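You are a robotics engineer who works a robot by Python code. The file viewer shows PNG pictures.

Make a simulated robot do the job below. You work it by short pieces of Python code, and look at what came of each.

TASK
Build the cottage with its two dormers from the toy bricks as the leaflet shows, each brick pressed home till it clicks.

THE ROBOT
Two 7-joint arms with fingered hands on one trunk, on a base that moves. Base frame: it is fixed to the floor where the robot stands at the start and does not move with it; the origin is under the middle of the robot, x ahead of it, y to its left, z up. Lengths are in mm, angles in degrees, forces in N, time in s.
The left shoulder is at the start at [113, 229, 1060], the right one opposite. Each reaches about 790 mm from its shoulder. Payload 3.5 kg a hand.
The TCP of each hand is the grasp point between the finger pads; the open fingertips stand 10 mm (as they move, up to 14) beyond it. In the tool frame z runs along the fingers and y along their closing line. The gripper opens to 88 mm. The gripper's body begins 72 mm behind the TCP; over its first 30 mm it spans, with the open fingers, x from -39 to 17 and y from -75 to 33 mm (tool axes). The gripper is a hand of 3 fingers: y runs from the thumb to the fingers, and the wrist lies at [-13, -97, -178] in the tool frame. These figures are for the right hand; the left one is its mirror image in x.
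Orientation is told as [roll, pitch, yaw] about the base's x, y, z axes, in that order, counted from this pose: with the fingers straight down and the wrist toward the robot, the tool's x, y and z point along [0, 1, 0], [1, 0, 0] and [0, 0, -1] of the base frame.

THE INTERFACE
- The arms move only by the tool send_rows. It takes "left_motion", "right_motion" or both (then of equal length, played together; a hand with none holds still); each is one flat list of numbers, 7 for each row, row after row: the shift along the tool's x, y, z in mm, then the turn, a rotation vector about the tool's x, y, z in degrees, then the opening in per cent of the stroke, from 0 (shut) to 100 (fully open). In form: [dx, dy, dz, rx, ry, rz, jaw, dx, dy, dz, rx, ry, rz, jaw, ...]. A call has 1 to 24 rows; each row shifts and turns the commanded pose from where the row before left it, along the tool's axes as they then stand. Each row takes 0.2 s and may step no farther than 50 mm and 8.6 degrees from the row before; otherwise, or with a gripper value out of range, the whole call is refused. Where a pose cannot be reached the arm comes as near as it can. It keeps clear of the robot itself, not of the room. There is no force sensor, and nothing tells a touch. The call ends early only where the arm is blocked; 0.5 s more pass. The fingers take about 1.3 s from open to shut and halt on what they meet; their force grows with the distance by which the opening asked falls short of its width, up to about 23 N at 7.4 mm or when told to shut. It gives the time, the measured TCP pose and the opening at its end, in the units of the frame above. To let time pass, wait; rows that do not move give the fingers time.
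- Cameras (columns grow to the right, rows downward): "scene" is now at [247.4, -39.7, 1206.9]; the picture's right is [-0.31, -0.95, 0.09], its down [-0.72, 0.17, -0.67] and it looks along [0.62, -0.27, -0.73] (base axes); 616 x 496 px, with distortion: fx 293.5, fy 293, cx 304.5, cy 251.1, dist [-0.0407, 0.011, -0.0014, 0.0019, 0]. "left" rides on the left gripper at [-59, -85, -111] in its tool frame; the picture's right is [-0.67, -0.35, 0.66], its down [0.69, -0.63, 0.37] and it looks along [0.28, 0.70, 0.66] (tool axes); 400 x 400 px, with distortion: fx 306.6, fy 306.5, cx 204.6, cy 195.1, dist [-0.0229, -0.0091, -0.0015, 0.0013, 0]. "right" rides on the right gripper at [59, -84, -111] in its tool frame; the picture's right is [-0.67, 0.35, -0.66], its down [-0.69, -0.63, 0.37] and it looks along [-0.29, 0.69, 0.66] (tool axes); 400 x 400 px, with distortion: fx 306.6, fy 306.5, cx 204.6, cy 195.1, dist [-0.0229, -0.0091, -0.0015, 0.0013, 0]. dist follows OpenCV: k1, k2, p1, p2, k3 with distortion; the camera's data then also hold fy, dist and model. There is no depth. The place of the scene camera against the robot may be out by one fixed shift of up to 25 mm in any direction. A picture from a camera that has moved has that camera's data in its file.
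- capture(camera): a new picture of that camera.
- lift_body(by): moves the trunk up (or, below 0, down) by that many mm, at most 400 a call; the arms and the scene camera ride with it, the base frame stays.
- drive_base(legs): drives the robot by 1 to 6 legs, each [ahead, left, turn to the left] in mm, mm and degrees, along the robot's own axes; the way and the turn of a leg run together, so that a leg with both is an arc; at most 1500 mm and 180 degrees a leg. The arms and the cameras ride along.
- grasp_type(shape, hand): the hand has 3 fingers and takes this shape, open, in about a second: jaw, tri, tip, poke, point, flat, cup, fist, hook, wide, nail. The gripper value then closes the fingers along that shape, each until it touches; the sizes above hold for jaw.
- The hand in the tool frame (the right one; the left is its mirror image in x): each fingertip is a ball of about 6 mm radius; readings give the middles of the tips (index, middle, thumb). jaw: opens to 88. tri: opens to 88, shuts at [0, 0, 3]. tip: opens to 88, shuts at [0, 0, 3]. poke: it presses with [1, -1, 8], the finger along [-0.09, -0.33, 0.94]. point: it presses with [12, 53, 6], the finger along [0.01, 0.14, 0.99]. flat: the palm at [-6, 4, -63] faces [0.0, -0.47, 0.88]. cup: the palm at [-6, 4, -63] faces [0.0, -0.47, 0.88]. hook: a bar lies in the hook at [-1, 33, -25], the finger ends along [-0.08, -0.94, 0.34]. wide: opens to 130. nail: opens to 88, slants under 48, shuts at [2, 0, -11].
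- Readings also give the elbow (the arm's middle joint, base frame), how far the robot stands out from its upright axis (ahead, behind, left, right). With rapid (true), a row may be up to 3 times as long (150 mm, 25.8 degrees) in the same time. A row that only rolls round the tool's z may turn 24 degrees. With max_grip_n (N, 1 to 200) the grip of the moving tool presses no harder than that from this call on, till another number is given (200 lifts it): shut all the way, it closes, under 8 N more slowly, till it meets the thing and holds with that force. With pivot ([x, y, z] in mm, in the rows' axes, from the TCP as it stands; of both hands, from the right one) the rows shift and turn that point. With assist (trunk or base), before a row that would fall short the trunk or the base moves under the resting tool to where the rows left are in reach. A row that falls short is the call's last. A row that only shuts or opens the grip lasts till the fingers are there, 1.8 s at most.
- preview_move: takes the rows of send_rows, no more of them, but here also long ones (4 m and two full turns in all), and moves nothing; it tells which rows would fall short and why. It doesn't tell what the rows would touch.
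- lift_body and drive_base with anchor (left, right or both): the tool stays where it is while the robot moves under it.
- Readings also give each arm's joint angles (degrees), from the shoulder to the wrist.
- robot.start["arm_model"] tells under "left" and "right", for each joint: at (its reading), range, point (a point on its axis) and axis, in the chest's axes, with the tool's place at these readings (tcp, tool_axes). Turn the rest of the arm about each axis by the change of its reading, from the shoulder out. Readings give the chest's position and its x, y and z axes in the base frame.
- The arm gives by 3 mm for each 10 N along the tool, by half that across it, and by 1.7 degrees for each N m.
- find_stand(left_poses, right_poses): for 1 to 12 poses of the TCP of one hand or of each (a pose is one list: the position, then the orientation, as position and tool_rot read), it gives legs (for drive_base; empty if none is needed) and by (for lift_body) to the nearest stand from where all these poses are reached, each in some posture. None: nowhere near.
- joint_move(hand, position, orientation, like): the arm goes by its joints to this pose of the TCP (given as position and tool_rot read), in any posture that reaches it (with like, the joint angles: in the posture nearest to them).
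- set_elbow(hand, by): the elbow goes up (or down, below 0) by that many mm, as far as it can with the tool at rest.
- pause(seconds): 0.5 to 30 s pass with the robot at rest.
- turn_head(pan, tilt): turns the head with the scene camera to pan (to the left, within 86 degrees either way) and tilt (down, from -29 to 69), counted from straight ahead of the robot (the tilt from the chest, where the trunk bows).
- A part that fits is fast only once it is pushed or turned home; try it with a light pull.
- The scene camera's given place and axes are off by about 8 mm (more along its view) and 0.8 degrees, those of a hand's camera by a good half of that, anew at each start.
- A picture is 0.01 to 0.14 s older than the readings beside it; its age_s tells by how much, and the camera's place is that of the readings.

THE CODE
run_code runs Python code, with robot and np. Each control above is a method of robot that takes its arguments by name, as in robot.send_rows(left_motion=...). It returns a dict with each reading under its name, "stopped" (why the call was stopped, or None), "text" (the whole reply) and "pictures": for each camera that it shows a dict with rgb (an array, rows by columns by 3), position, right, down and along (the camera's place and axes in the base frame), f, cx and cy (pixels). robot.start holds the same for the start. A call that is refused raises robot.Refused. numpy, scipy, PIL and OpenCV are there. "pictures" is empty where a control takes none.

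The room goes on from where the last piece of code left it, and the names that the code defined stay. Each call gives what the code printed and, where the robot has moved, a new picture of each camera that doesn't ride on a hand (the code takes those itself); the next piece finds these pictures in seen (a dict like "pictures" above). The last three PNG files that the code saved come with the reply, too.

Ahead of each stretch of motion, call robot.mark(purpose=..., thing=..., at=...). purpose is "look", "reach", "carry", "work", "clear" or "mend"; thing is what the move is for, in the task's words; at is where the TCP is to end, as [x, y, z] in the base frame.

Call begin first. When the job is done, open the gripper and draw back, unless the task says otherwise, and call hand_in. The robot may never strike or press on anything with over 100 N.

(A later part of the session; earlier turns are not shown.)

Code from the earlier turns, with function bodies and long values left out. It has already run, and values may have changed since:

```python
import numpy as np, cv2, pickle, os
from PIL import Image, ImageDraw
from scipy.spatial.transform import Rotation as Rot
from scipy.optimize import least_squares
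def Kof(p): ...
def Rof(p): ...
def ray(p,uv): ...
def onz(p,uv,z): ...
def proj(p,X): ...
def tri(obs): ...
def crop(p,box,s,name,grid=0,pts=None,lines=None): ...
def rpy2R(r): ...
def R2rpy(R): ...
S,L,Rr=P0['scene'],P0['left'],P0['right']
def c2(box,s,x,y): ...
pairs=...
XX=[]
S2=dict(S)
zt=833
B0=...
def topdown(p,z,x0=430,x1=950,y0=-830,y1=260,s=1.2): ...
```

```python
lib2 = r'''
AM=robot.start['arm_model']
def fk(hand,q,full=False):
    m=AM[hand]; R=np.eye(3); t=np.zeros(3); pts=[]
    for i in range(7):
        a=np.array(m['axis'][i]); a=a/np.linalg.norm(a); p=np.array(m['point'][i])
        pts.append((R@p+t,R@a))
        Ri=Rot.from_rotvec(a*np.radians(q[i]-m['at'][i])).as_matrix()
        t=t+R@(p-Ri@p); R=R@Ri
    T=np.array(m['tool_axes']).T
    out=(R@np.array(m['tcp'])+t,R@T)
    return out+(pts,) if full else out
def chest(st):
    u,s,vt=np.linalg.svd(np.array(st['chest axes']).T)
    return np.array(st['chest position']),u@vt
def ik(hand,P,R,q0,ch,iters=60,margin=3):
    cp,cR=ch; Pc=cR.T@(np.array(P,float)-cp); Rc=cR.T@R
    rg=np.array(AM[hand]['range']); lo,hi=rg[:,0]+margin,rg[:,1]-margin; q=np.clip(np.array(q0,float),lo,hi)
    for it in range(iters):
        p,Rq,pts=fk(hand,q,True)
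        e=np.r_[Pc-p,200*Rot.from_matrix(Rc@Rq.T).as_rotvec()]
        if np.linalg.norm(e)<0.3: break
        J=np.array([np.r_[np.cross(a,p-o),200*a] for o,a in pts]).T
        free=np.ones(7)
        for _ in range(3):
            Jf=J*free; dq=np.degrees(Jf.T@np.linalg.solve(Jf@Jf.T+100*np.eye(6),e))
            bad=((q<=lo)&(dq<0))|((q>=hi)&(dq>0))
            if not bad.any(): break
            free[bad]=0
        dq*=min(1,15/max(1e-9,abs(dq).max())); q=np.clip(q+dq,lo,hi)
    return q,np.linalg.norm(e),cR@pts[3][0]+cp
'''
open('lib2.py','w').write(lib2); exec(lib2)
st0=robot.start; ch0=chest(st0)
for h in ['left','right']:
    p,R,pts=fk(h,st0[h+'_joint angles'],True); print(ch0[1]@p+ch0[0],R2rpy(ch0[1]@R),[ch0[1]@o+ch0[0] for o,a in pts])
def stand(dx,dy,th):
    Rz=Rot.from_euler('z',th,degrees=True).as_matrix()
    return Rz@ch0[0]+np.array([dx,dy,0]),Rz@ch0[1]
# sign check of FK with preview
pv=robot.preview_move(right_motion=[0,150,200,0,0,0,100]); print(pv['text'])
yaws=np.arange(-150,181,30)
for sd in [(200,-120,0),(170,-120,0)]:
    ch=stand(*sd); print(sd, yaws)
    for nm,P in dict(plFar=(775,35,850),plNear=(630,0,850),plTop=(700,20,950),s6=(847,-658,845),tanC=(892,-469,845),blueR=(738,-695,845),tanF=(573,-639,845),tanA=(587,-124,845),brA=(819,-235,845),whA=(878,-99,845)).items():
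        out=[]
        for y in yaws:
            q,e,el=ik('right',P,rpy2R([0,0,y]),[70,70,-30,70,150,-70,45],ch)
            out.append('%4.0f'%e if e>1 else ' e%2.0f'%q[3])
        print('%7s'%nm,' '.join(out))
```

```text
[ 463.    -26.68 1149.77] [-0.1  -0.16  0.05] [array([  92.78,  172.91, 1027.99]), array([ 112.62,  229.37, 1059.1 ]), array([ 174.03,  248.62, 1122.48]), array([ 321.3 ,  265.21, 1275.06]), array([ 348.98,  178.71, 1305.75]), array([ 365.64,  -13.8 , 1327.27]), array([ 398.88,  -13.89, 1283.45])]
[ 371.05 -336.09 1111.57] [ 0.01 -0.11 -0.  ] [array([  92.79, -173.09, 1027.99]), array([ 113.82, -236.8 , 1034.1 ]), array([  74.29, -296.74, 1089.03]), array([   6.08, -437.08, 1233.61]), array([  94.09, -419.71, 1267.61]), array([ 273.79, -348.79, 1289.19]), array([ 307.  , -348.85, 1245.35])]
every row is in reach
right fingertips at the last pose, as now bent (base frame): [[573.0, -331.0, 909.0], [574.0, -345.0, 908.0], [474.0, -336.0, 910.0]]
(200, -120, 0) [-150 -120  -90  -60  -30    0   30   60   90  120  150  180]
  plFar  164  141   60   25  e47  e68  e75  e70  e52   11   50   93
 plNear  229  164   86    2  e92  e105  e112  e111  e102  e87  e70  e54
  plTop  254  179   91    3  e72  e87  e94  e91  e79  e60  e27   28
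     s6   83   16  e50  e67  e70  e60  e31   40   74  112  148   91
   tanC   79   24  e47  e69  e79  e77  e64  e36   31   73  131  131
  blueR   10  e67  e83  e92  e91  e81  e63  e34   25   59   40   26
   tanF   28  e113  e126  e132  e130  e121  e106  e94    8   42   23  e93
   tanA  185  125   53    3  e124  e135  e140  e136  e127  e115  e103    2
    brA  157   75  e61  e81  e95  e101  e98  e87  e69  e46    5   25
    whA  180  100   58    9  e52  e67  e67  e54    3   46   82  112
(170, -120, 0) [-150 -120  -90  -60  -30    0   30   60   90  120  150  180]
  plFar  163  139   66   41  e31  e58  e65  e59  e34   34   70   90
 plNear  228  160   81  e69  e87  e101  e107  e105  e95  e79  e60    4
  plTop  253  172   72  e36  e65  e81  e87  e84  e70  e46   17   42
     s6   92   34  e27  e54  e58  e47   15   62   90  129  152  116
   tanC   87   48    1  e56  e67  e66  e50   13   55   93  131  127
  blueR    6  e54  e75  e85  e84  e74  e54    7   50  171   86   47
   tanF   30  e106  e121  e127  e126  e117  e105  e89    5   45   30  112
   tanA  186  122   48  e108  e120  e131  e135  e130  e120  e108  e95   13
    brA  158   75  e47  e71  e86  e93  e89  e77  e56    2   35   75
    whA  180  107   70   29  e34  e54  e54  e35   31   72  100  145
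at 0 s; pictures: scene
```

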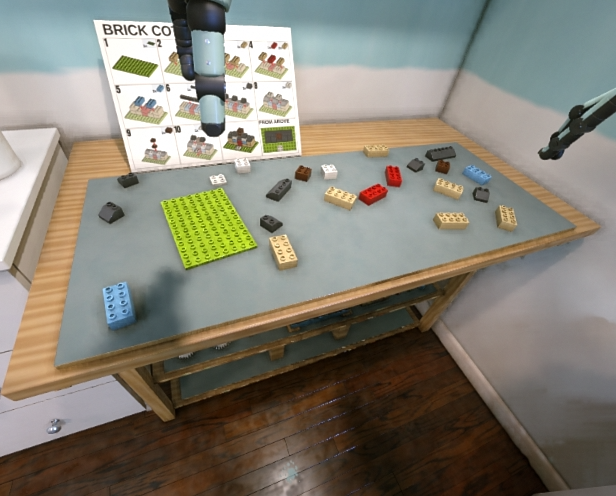

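```python
for u in [0,100,200,300,400,500,590,615]: print(u,onz(S2,(u,495),0)[0],onz(S2,(u,495),250)[0])
print('legs',onz(S2,(170,420),0),onz(S2,(424,332),0))
print('wall',onz(S2,(435,335),0),onz(S2,(560,490),0))
for z in [100,150,200,300,400,500]: print(z,onz(S2,(180,404),z),onz(S2,(410,323),z),onz(S2,(165,378),z))
crop(S,(100,260,616,496),2.5,'a.png',grid=50)
```

```text
0 [532.45 768.47   0.  ] [475.12 608.26 250.  ]
100 [444.95 483.69   0.  ] [405.4  381.37 250.  ]
200 [355.43 185.94   0.  ] [334.08 144.14 250.  ]
300 [ 260.16 -122.13    0.  ] [ 258.18 -101.31  250.  ]
400 [ 156.68 -442.92    0.  ] [ 175.73 -356.9   250.  ]
500 [  44.75 -780.33    0.  ] [  86.55 -625.72  250.  ]
590 [  -60.14 -1099.31     0.  ] [   2.98 -879.86  250.  ]
615 [  -89.15 -1190.07     0.  ] [ -20.13 -952.17  250.  ]
legs [[606.61 268.67   0.  ]] [[ 661.05 -869.56    0.  ]]
wall [[ 632.39 -913.61    0.  ]] [[  -14.74 -1003.96     0.  ]]
100 [[620.23 210.84 100.  ]] [[ 683.88 -762.5   100.  ]] [[725.32 257.98 100.  ]]
150 [[603.86 200.63 150.  ]] [[ 664.7  -729.63  150.  ]] [[704.3 245.7 150. ]]
200 [[587.5  190.43 200.  ]] [[ 645.52 -696.76  200.  ]] [[683.29 233.41 200.  ]]
300 [[554.77 170.03 300.  ]] [[ 607.15 -631.02  300.  ]] [[641.25 208.83 300.  ]]
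400 [[522.04 149.63 400.  ]] [[ 568.79 -565.28  400.  ]] [[599.22 184.26 400.  ]]
500 [[489.31 129.22 500.  ]] [[ 530.42 -499.54  500.  ]] [[557.19 159.68 500.  ]]
at 0 s; pictures: a.png
```

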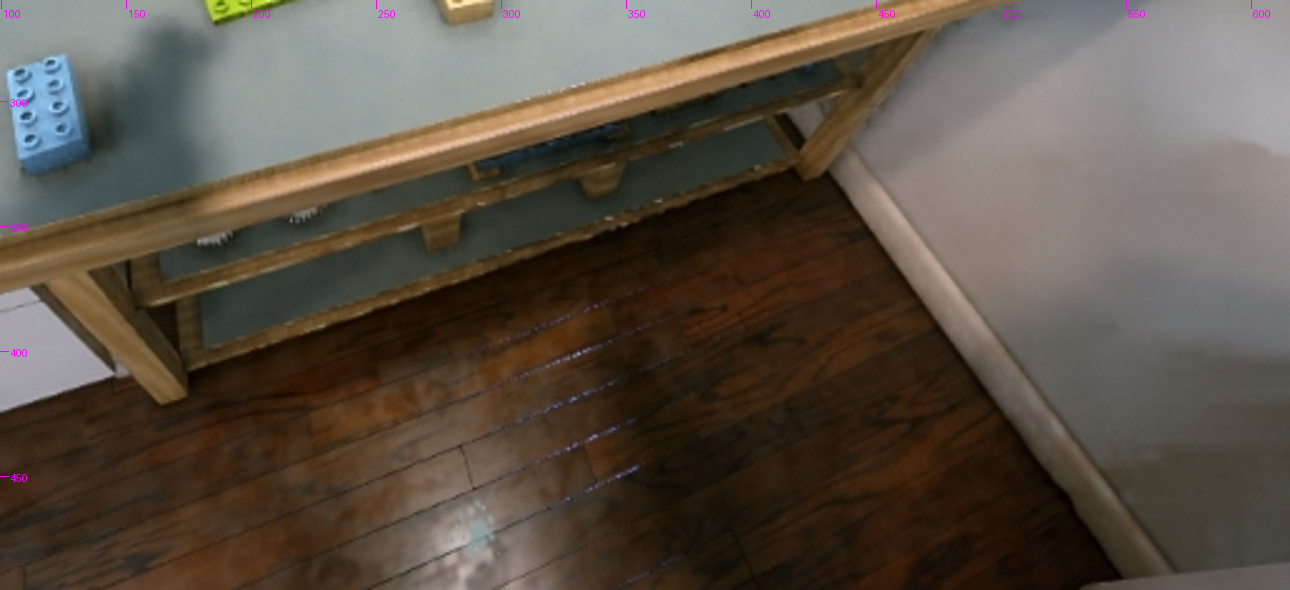

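```python
lib3 = r'''
from scipy.spatial.transform import Slerp
ST=dict(robot.start); LOG=[]; PICS=[]
JAW={'left':100.,'right':100.}
def upd(r):
    for k,v in r.items():
        if k not in('pictures','text'): ST[k]=v
    return r
def pose(h): return np.array(ST[h+'_position'],float), rpy2R(ST[h+'_tool_rot'])
def rep(h): print(h,'t',ST['clock'],'P',ST[h+'_position'],'rot',ST[h+'_tool_rot'],'w',ST[h+'_gripper_width'],'tips',ST[h+'_fingertips'],'q',ST[h+'_joint angles'],'stopped',ST.get('stopped'))
def cap(c,tag=''):
    r=robot.capture(camera=c); p=dict(r['pictures'][c]); upd({k:v for k,v in r.items() if k!='stopped'})
    p['cam']=c; p['tag']=tag; p['st']={k:v for k,v in ST.items() if k not in('pictures','arm_model','text')}
    p['id']=len(PICS); PICS.append(p); os.makedirs('store',exist_ok=True); pickle.dump(p,open('store/p%03d.pkl'%p['id'],'wb'))
    return p
def asR(o): 
    o=np.array(o,float); return o if o.shape==(3,3) else rpy2R(o)
def plan(h,wps,start=None,blend=40,v=46.,w=8.0,jaw0=None,ramp=2.0,slowend=0):
    """wps: list of (P, rpy or R or None, jaw or None). corner-blended path -> list of (P,R,jaw)"""
    P0,Rs=start if start is not None else pose(h)
    Ps=[np.array(P0,float)]; RR=[Rs]; J=[JAW[h] if jaw0 is None else jaw0]
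    for wp in wps:
        Ps.append(np.array(wp[0],float)); RR.append(RR[-1] if wp[1] is None else asR(wp[1])); J.append(J[-1] if len(wp)<3 or wp[2] is None else wp[2])
    n=len(Ps)-1; Ps=np.array(Ps); sl=Slerp(np.arange(n+1),Rot.from_matrix(np.array(RR)))
    t=np.linspace(0,n,200*n+1); X=np.array([np.interp(t,np.arange(n+1),Ps[:,k]) for k in range(3)]).T
    Ls=np.maximum(np.linalg.norm(np.diff(Ps,axis=0),axis=1),1e-6)
    for i in range(1,n):
        a=min(.5,blend/Ls[i-1]); b=min(.5,blend/Ls[i]); A=Ps[i]+(Ps[i-1]-Ps[i])*a; B=Ps[i]+(Ps[i+1]-Ps[i])*b
        m=(t>=i-a)&(t<=i+b)
        if a<=0 or b<=0: continue
        s=np.where(t[m]<i,.5*(t[m]-i+a)/a,.5+.5*(t[m]-i)/b)[:,None]
        X[m]=(1-s)**2*A+2*s*(1-s)*Ps[i]+s*s*B
    Q=sl(t); dp=np.linalg.norm(np.diff(X,axis=0),axis=1); dr=np.degrees((Q[:-1].inv()*Q[1:]).magnitude())
    c=np.r_[0,np.cumsum(np.maximum(np.maximum(dp/v,dr/w),1e-9))]; C=c[-1]
    N=max(1,int(np.ceil(C)))
    while True:
        k=np.arange(N)+.5; sp=np.minimum(1,np.minimum(k/ramp,(N-k)/(ramp+slowend)))
        if sp.sum()>=C: break
        N+=1
    cs=np.cumsum(sp)/sp.sum()*C; ts=np.clip(np.interp(cs,c,t),0,n); ts[-1]=n
    out=[(np.array([np.interp(x,t,X[:,k]) for k in range(3)]),sl(x).as_matrix(),float(np.interp(x,np.arange(n+1),J))) for x in ts]
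    return (Ps[0],Rs),out
def torows(start,seq):
    P,R=start; rows=[]
    for Pn,Rn,j in seq:
        rows.append(list(R.T@(Pn-P))+list(Rot.from_matrix(R.T@Rn).as_rotvec(degrees=True))+[float(np.clip(j,0,100))]); P,R=Pn,Rn
    return rows
def send(h,rows,**kw):
    for i in range(0,len(rows),24):
        ch=rows[i:i+24]
        r=upd(getattr(robot,'send_rows')(**{h+'_motion':[float(x) for row in ch for x in row]},**kw)); JAW[h]=ch[-1][6]
        LOG.append((h,ch,{k:v for k,v in r.items() if k not in('pictures',)}))
        if r['stopped']: print('STOPPED',r['stopped'],'\n',r['text']); break
    return r
def prev(h,rows):
    if len(rows)>24: rows=rows[:24]
    return robot.preview_move(**{h+'_motion':[float(x) for row in rows for x in row]})['text']
def go(h,wps,check=True,kw={},**k):
    s,seq=plan(h,wps,**k); rows=torows(s,seq)
    if check:
        sub=seq if len(seq)<=24 else [seq[i] for i in np.unique(np.linspace(0,len(seq)-1,24).round().astype(int))]
        t=prev(h,torows(s,sub))
        if not t.startswith('every row is in reach'): print('NOT SENT:',t); raise RuntimeError('unreachable')
    r=send(h,rows,**kw); print(len(rows),'rows; err',pose(h)[0]-seq[-1][0]); rep(h)
    if r['stopped']: raise RuntimeError('stopped')
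    return r
def mark(purpose,thing,at): robot.mark(purpose=purpose,thing=thing,at=[float(x) for x in at])
def camtool(p):
    h=p['cam']; P=np.array(p['st'][h+'_position']); R=rpy2R(p['st'][h+'_tool_rot'])
    return R.T@(p['position']-P), R.T@Rof(p)
'''
open('lib3.py','w').write(lib3); exec(lib3)
for c in ['scene','left','right']:
    p=cap(c,'start')
print(robot.capture(camera='left')['text'])
mark('reach','toy bricks and leaflet on the table',[581,-447,1110])
r=upd(robot.drive_base(legs=[[205,-110,0]])); print(r['text'])
for c in ['scene','left','right']:
    p=cap(c,'stand')
for p in PICS:
    if p['cam']!='scene': print(p['cam'],camtool(p))
crop(PICS[4],(0,0,400,400),2.5,'a.png'); crop(PICS[5],(0,0,400,400),2.5,'b.png')
```

```text
taken
clock: 2.3
left_position: [670.5, -133.1, 1146.8]
left_tool_rot: [0.1, 0.0, 0.2]
left_gripper_width: 87.4
left_shape: jaw
left_fingertips: [[-4.9, 48.6, 1.9], [8.8, 49.8, 2.2], [0.0, -50.0, 1.0]]
left_joint angles: [149.3, 44.6, -80.3, 94.4, 135.7, -112.5, 119.1]
left_elbow: [527.6, 158.6, 1276.1]
right_position: [579.6, -444.1, 1110.3]
right_tool_rot: [0.1, 0.2, 0.1]
right_gripper_width: 87.4
right_shape: jaw
right_fingertips: [[5.4, 49.2, 1.7], [-9.3, 49.5, 2.9], [0.2, -50.1, 0.4]]
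right_joint angles: [67.6, 146.9, -23.1, 125.3, 152.0, -73.1, 44.7]
right_elbow: [210.2, -543.7, 1232.9]
trunk travel left (down, up): [-125.0, 330.0]
robot x, y, heading: [203.2, -107.4, -0.1]
stands out: [530.0, 262.0, 317.0, 513.0]
chest position: [262.4, -108.5, 1039.3]
chest axes: [[0.9588, 0.0004, -0.2841], [-0.0001, 1.0, 0.0011], [0.2841, -0.001, 0.9588]]
head pan, tilt: [-18.6, 31.8]
left (array([ -57.2,  -86.2, -109.7]), array([[-0.67,  0.69,  0.29],
       [-0.35, -0.63,  0.69],
       [ 0.66,  0.36,  0.66]]))
right (array([  59.85,  -87.58, -109.69]), array([[-0.67, -0.69, -0.28],
       [ 0.35, -0.63,  0.7 ],
       [-0.66,  0.37,  0.66]]))
left (array([ -59.61,  -86.01, -110.9 ]), array([[-0.67,  0.69,  0.28],
       [-0.35, -0.63,  0.69],
       [ 0.65,  0.37,  0.66]]))
right (array([  58.94,  -86.38, -109.2 ]), array([[-0.67, -0.68, -0.29],
       [ 0.35, -0.63,  0.7 ],
       [-0.66,  0.37,  0.66]]))
at 2 s; pictures: scene, a.png, b.png
```

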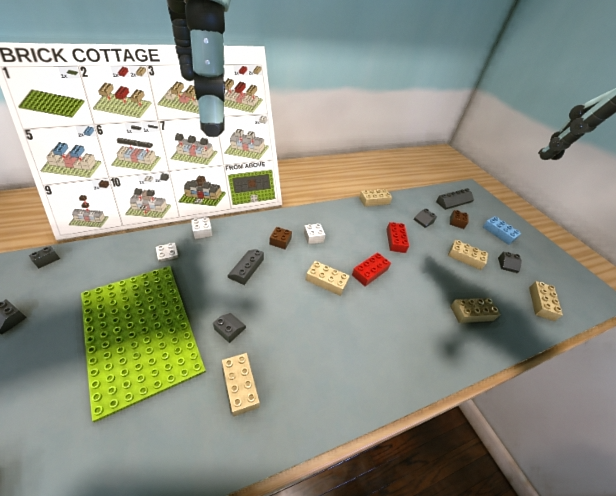

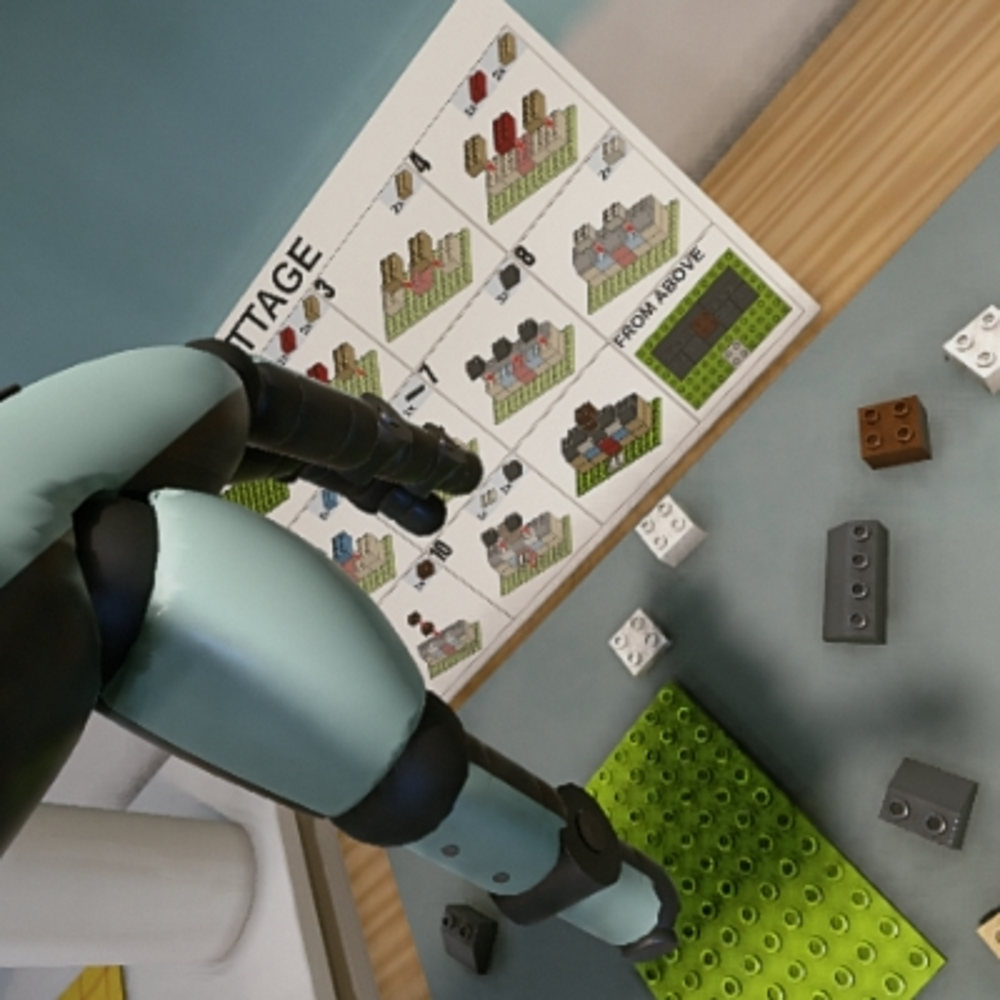

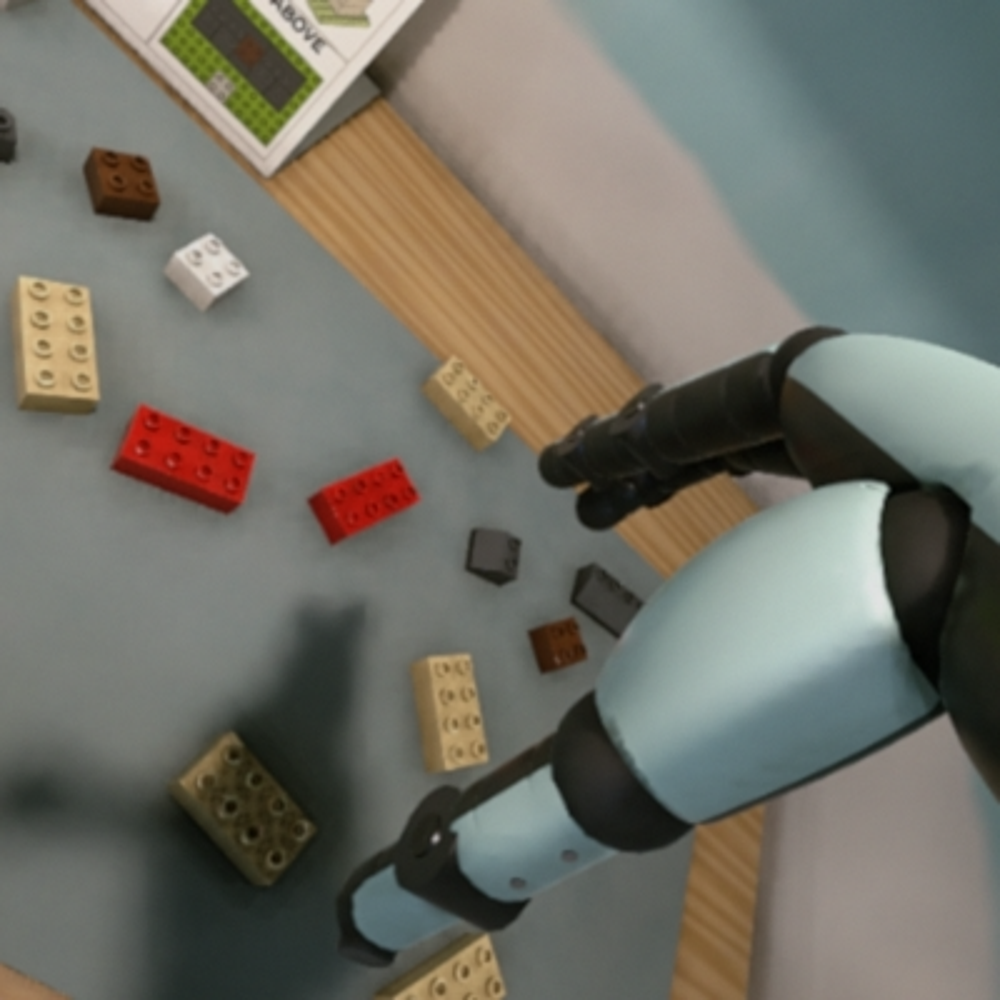

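```python
for i in range(3): print(PICS[i]['cam'],PICS[i+3]['position']-PICS[i]['position'],Rot.from_matrix(Rof(PICS[i+3])@Rof(PICS[i]).T).as_rotvec(degrees=True))
print(os.listdir('pics'))
# leaflet plane from the left pictures
L1=PICS[4]; Sc=PICS[3]
BR,e=tri([(PICS[1],c2((60,0),5,1232,193)),(L1,c2((0,0),2.5,822,308)),(PICS[5],c2((0,0),2.5,268,177)),(PICS[2],c2((0,0),3.5,668,268))]); print(BR,e)
S3=dict(Sc); S3['position']=Sc['position']+np.array([3,20,23])
print(onz(S3,(54,239.5),833),onz(S3,(283,207),833), tri([(S2,(290.5,27)),(S3,(264.5,45.5))]))
def fitleaf(p,uvs):
    def geo(x):
        yaw,lean,W,H=x[3:7]; ex=np.array([np.sin(np.radians(yaw)),-np.cos(np.radians(yaw)),0]); n=np.array([-ex[1],ex[0],0]); ey=np.sin(np.radians(lean))*n+np.cos(np.radians(lean))*np.array([0,0,1.])
        o=x[:3]; return np.array([o-ex*W,o,o+ey*H,o+ey*H-ex*W])
    def f(x):
        G=geo(x)
        return np.r_[(proj(S2,G)-[(130.5,171.5),(301,155.5),(290.5,27),(93,19.5)]).ravel(),(proj(S3,G[:3])-[(54,239.5),(283,207),(264.5,45.5)]).ravel(),x[2]-833]
    r=least_squares(f,[912,-261,833,0,18,410,285]); print(r.x,r.fun); return geo(r.x)
LG=fitleaf(None,None); print(LG)
def rect(p,G,s=3,a0=0,a1=1,b0=0,b1=1):
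    W=np.linalg.norm(G[1]-G[0]);H=np.linalg.norm(G[3]-G[0])
    A,B=np.meshgrid(np.arange(a0,a1,1/(W*s)),np.arange(b0,b1,1/(H*s)))
    X=G[3]+A[...,None]*(G[2]-G[3])+B[...,None]*(G[0]-G[3])
    uv=proj(p,X.reshape(-1,3)).astype(np.float32).reshape(*A.shape,2)
    return Image.fromarray(cv2.remap(p['rgb'],uv[...,0],uv[...,1],cv2.INTER_CUBIC))
rect(S3,LG).save('a.png'); rect(L1,LG).save('b.png')
```

```text
scene [ 203.9 -106.6    0.1] [-0.   -0.01  0.01]
left [ 203.9 -107.     0.6] [-0.02  0.02 -0.1 ]
right [ 204.8 -108.1    0.4] [ 0.06 -0.06 -0.12]
['001_scene.png', '020_scene.png', '014_right.json', '002_left.png', '009_scene.png', '000_scene.png', '017_scene.json', '007_right.json', '000_left.json', '003_right.png', '011_scene.png', '000_left.png', '009_scene.json', '011_scene.json', '006_left.json', '020_scene.json', '019_right.png', '000_scene.json', '015_left.png', '013_left.json', '005_scene.png', '018_left.png', '013_left.png', '006_left.png', '005_scene.json', '000_right.png', '017_scene.png', '002_left.json', '018_left.json', '014_right.png', '015_left.json', '007_right.png', '019_right.json', '004_scene.json', '012_scene.png', '004_scene.png', '003_right.json', '001_scene.json', '000_right.json', '012_scene.json']
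[ 949.56 -268.31  823.4 ] [np.float64(0.8502313645096672), np.float64(1.3761017170465883), np.float64(1.6800308850641688), np.float64(0.806755314518792)]
[[918.41 154.73 833.  ]] [[ 921.59 -266.55  833.  ]] (array([1108.52, -271.59, 1078.37]), [np.float64(1.6640974065303207), np.float64(2.116121932516807)])
[ 919.4  -265.47  832.88    0.42   33.03  417.92  299.9 ] [-1.68 -0.86  0.82 -1.27 -0.6  -2.21  0.04 -0.11  1.24  0.66 -0.23  0.76  0.15  1.86 -0.12]
[[ 916.33  152.44  832.88]
 [ 919.4  -265.47  832.88]
 [1082.85 -264.27 1084.32]
 [1079.78  153.63 1084.32]]
at 2 s; pictures: a.png, b.png
```

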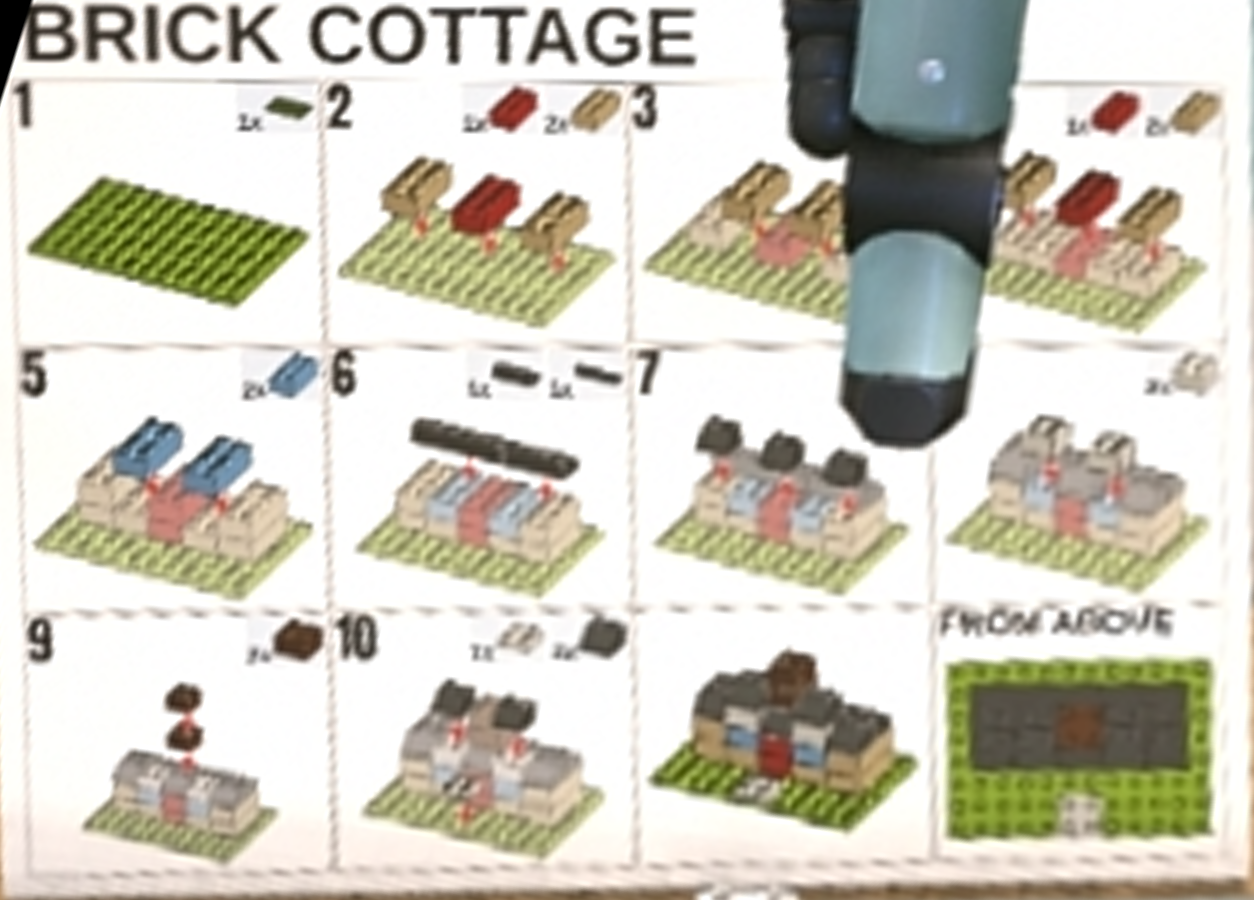

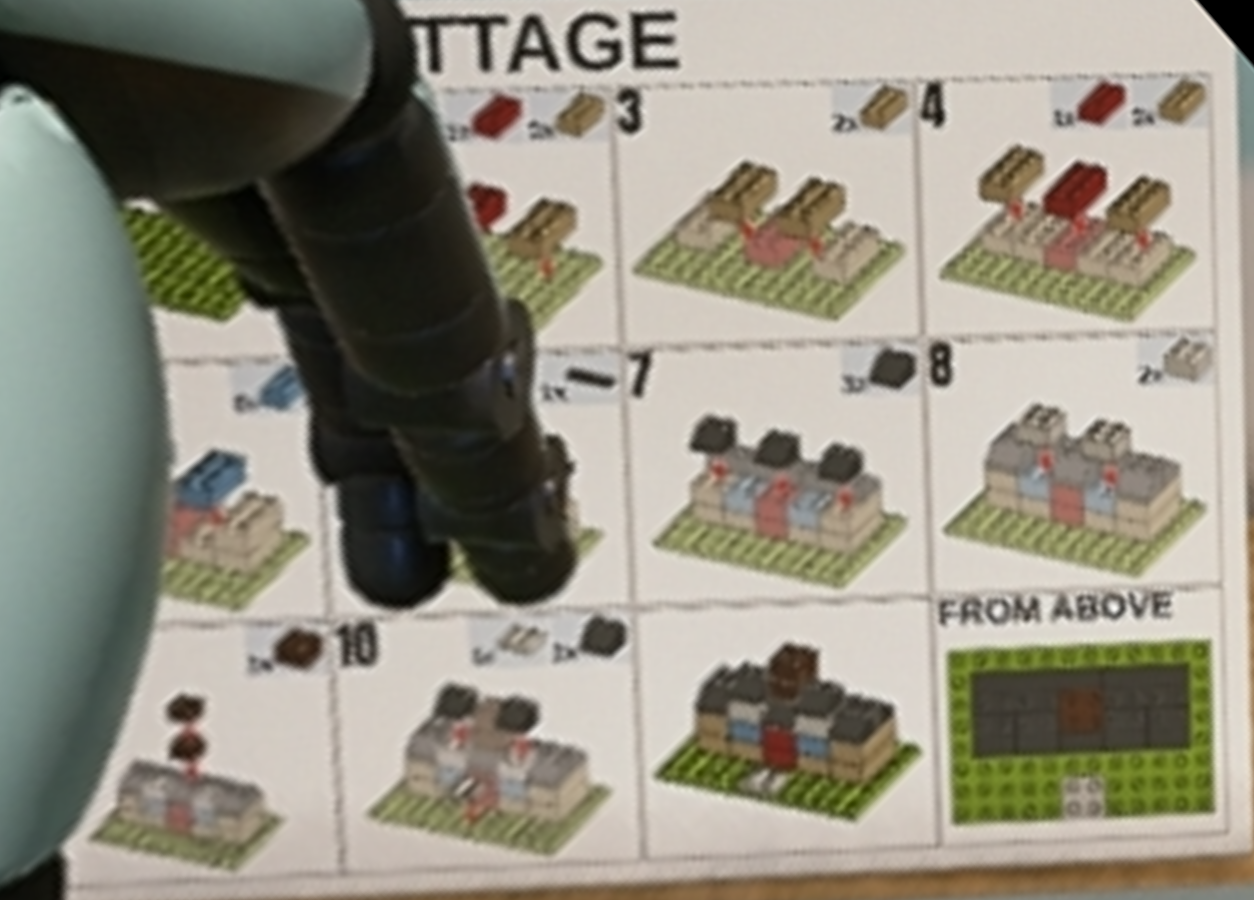

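```python
CT={'left':camtool(PICS[4]),'right':camtool(PICS[5])}
CT['left']=(np.array([-59,-85,-111.]),CT['left'][1]); CT['right']=(np.array([59,-84,-111.]),CT['right'][1])
def vcam(h,P,R):
    p=dict(PICS[4 if h=='left' else 5]); t,Rc=CT[h]; R=asR(R); M=R@Rc
    p['position']=np.array(P)+R@t; p['right'],p['down'],p['along']=M.T; return p
poly=np.array([(0,380),(190,330),(240,325),(490,440),(490,490),(440,545),(300,540),(430,680),(480,740),(600,780),(690,880),(680,960),(620,970),(300,830),(100,720),(0,880)])/2.5
maskL=np.zeros((400,400),np.uint8); cv2.fillPoly(maskL,[poly.astype(np.int32)],1)
G=LG+np.array([15,0,-4])
def lp(a,b): return G[3]+a*(G[2]-G[3])+b*(G[0]-G[3])
key=np.array([lp(a,b) for a,b in [(.3,.46),(.48,.46),(.3,.62),(.48,.66),(.29,.75),(.29,.95),(.48,.95),(.75,.72),(.98,.72),(.98,.95),(.75,.95),(.6,.45)]])
dt=cv2.distanceTransform(np.pad(1-maskL,1),cv2.DIST_L2,3)[1:-1,1:-1]
nrm=np.cross(G[1]-G[0],G[3]-G[0]); nrm/=np.linalg.norm(nrm); print(nrm)
best=[]; rng=np.random.default_rng(0)
for it in range(40000):
    P=np.array([rng.uniform(720,900),rng.uniform(-120,150),rng.uniform(900,1060)]); r=[rng.uniform(-25,25),rng.uniform(-25,15),rng.uniform(-45,15)]
    R=rpy2R(r); tip=P+R@np.array([0,60,10])
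    if (tip-G[0])@nrm<60: continue
    p=vcam('left',P,R); uv=proj(p,key)
    if uv.min()<0 or uv.max()>398: continue
    if dt[uv[:,1].astype(int),uv[:,0].astype(int)].min()<6: continue
    a=cv2.contourArea(uv[[0,5,9,8]].astype(np.float32)); best.append((a,P,r))
best.sort(key=lambda x:-x[0])
for b in best[:8]: print(int(b[0]),b[1],np.round(b[2]))
print(cv2.contourArea(proj(L1,key)[[0,5,9,8]].astype(np.float32)))
```

```text
[-0.84 -0.01  0.55]
32059 [ 873.67   19.71 1007.84] [ 20. -17. -42.]
29663 [ 846.84  -19.68 1023.23] [ 24. -10. -35.]
29600 [ 878.26    3.94 1041.62] [ 17. -12. -41.]
27840 [888.72  48.87 990.46] [  7. -14. -43.]
27244 [ 891.16   45.56 1009.34] [  9.  -8. -44.]
26500 [ 884.32   34.88 1022.53] [  2. -10. -35.]
26300 [ 857.15   16.14 1035.6 ] [ 13. -16. -40.]
26234 [ 889.88   35.42 1023.46] [  6. -10. -42.]
9778.543769407435
at 2 s; pictures: none, as the robot has not moved
```

```python
P=[865,15,1018]; r=[16,-15,-40]
uv=proj(vcam('left',P,r),key); print(uv.T)
mark('look','leaflet',P)
go('left',[(P,r,100)])
p=cap('left','leaflet'); print(camtool(p)[0]); cap('scene')
crop(p,(0,0,400,400),2.5,'a.png'); rect(p,G,s=4,a0=.22,a1=1.03,b0=.3,b1=1.03).save('b.png')
```

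```text
[[189.62 209.5  235.89 266.06 274.6  339.54 355.49 307.11 324.18 388.27 374.77 219.2 ]
 [260.08 189.81 273.53 203.4  289.34 308.03 224.82 107.29  32.21  41.06 119.41 145.56]]
9 rows; err [-1.  -3.1  3. ]
left t 5.2 P [864.0, 11.9, 1021.0] rot [16.2, -15.1, -40.1] w 87.6 tips [[-4.9, 48.6, 1.9], [8.8, 49.8, 2.2], [0.0, -50.0, 1.0]] q [102.3, 63.3, -60.6, 98.3, 86.4, -69.2, 41.2] stopped None
[ -59.56  -85.12 -110.79]
at 5 s; pictures: scene, a.png, b.png
```

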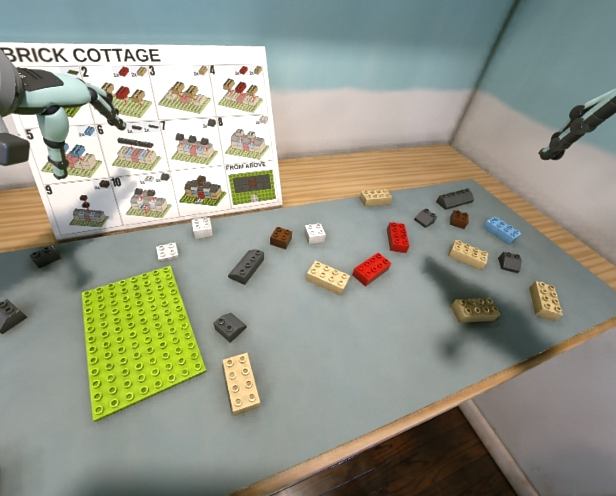

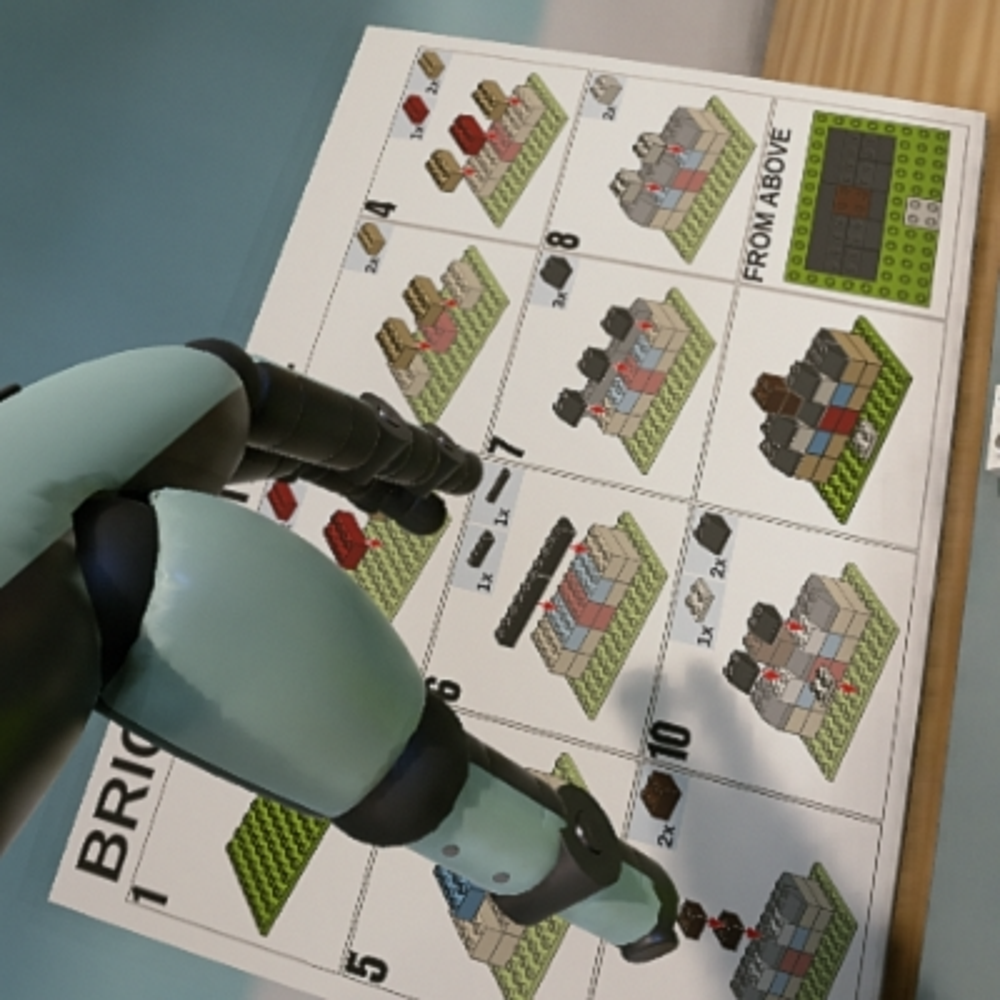

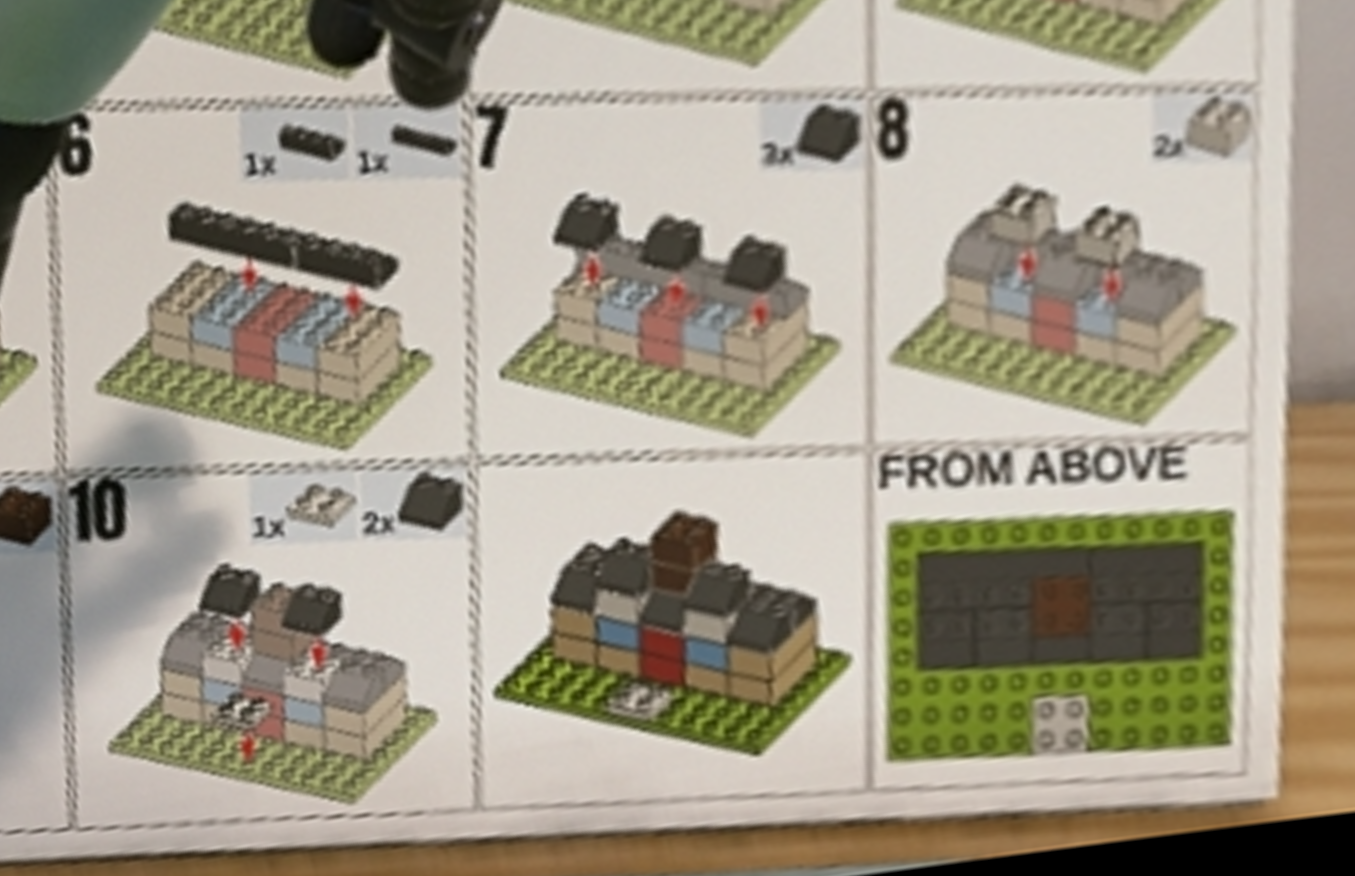

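```python
ps=[robot.capture(camera='left')['pictures']['left'] for i in range(4)]
print([np.abs(q['rgb'].astype(int)-p['rgb']).mean() for q in ps],[q['position'] for q in ps])
pa=dict(p); pa['rgb']=(np.mean([q['rgb']/255. for q in ps+[p]],0)**0.6*255).astype(np.uint8)
rect(pa,G,s=7,a0=.5,a1=.98,b0=.64,b1=.9).save('a.png'); rect(pa,G,s=7,a0=.25,a1=.72,b0=.4,b1=.94).save('b.png')
```

```text
[np.float64(9.480625), np.float64(4.300629166666667), np.float64(1.1878291666666667), np.float64(1.8258333333333334)] [array([ 726.5,   12.5, 1085.5]), array([ 726.5,   12.5, 1085.5]), array([ 726.5,   12.5, 1085.5]), array([ 726.5,   12.5, 1085.5])]
at 5 s; pictures: a.png, b.png
```

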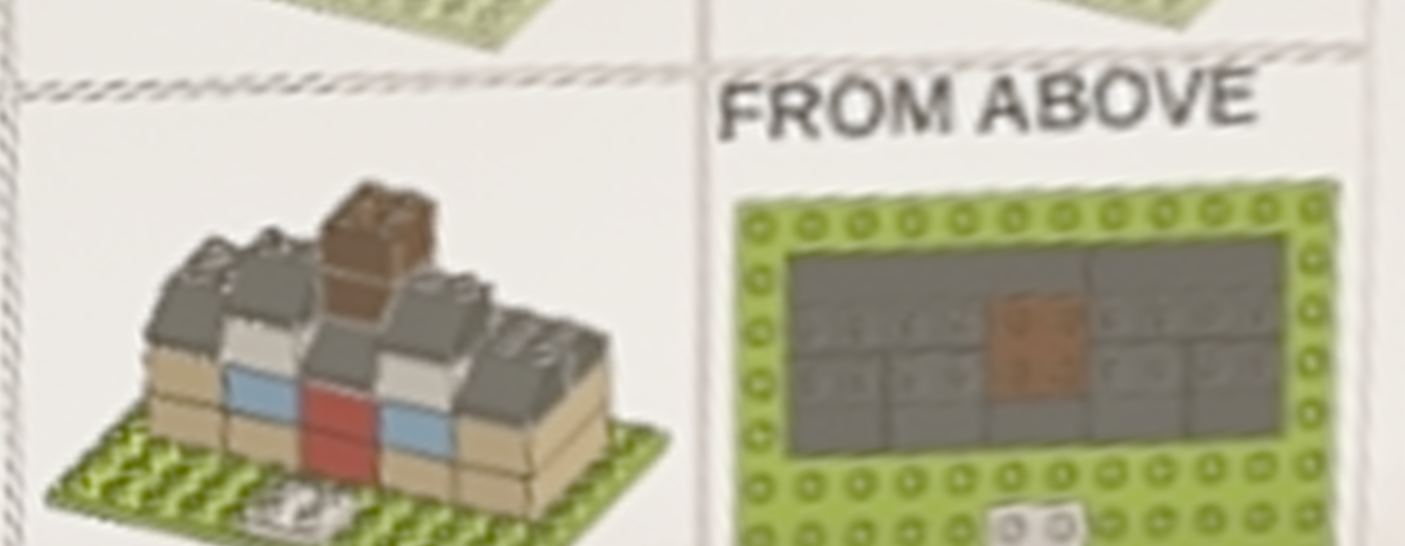

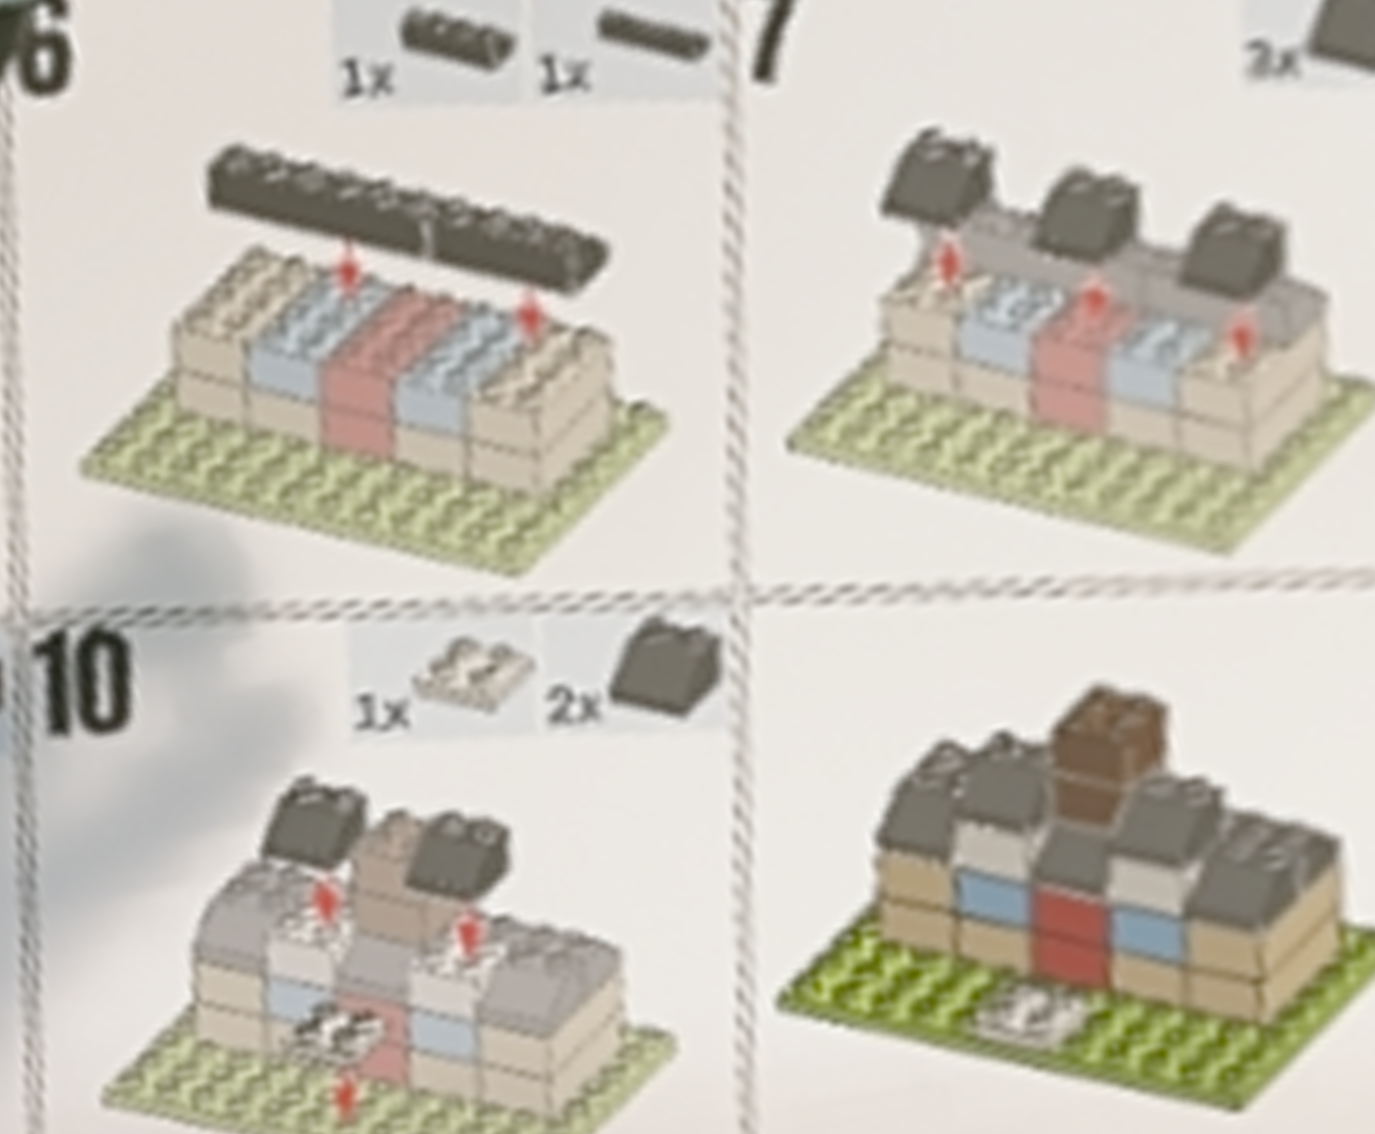

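```python
import shutil, importlib
print([ (x,shutil.which(x)) for x in ['gcc','cc','g++','clang','tcc']], [(m,importlib.util.find_spec(m) is not None) for m in ['numba','skimage','matplotlib','sklearn']], cv2.__version__)
crop(PICS[4],(230,270,400,400),7,'a.png'); crop(PICS[4],(230,110,400,350),5,'b.png')
```

```text
[('gcc', None), ('cc', None), ('g++', None), ('clang', None), ('tcc', None)] [('numba', False), ('skimage', False), ('matplotlib', False), ('sklearn', False)] 4.12.0
at 5 s; pictures: a.png, b.png
```

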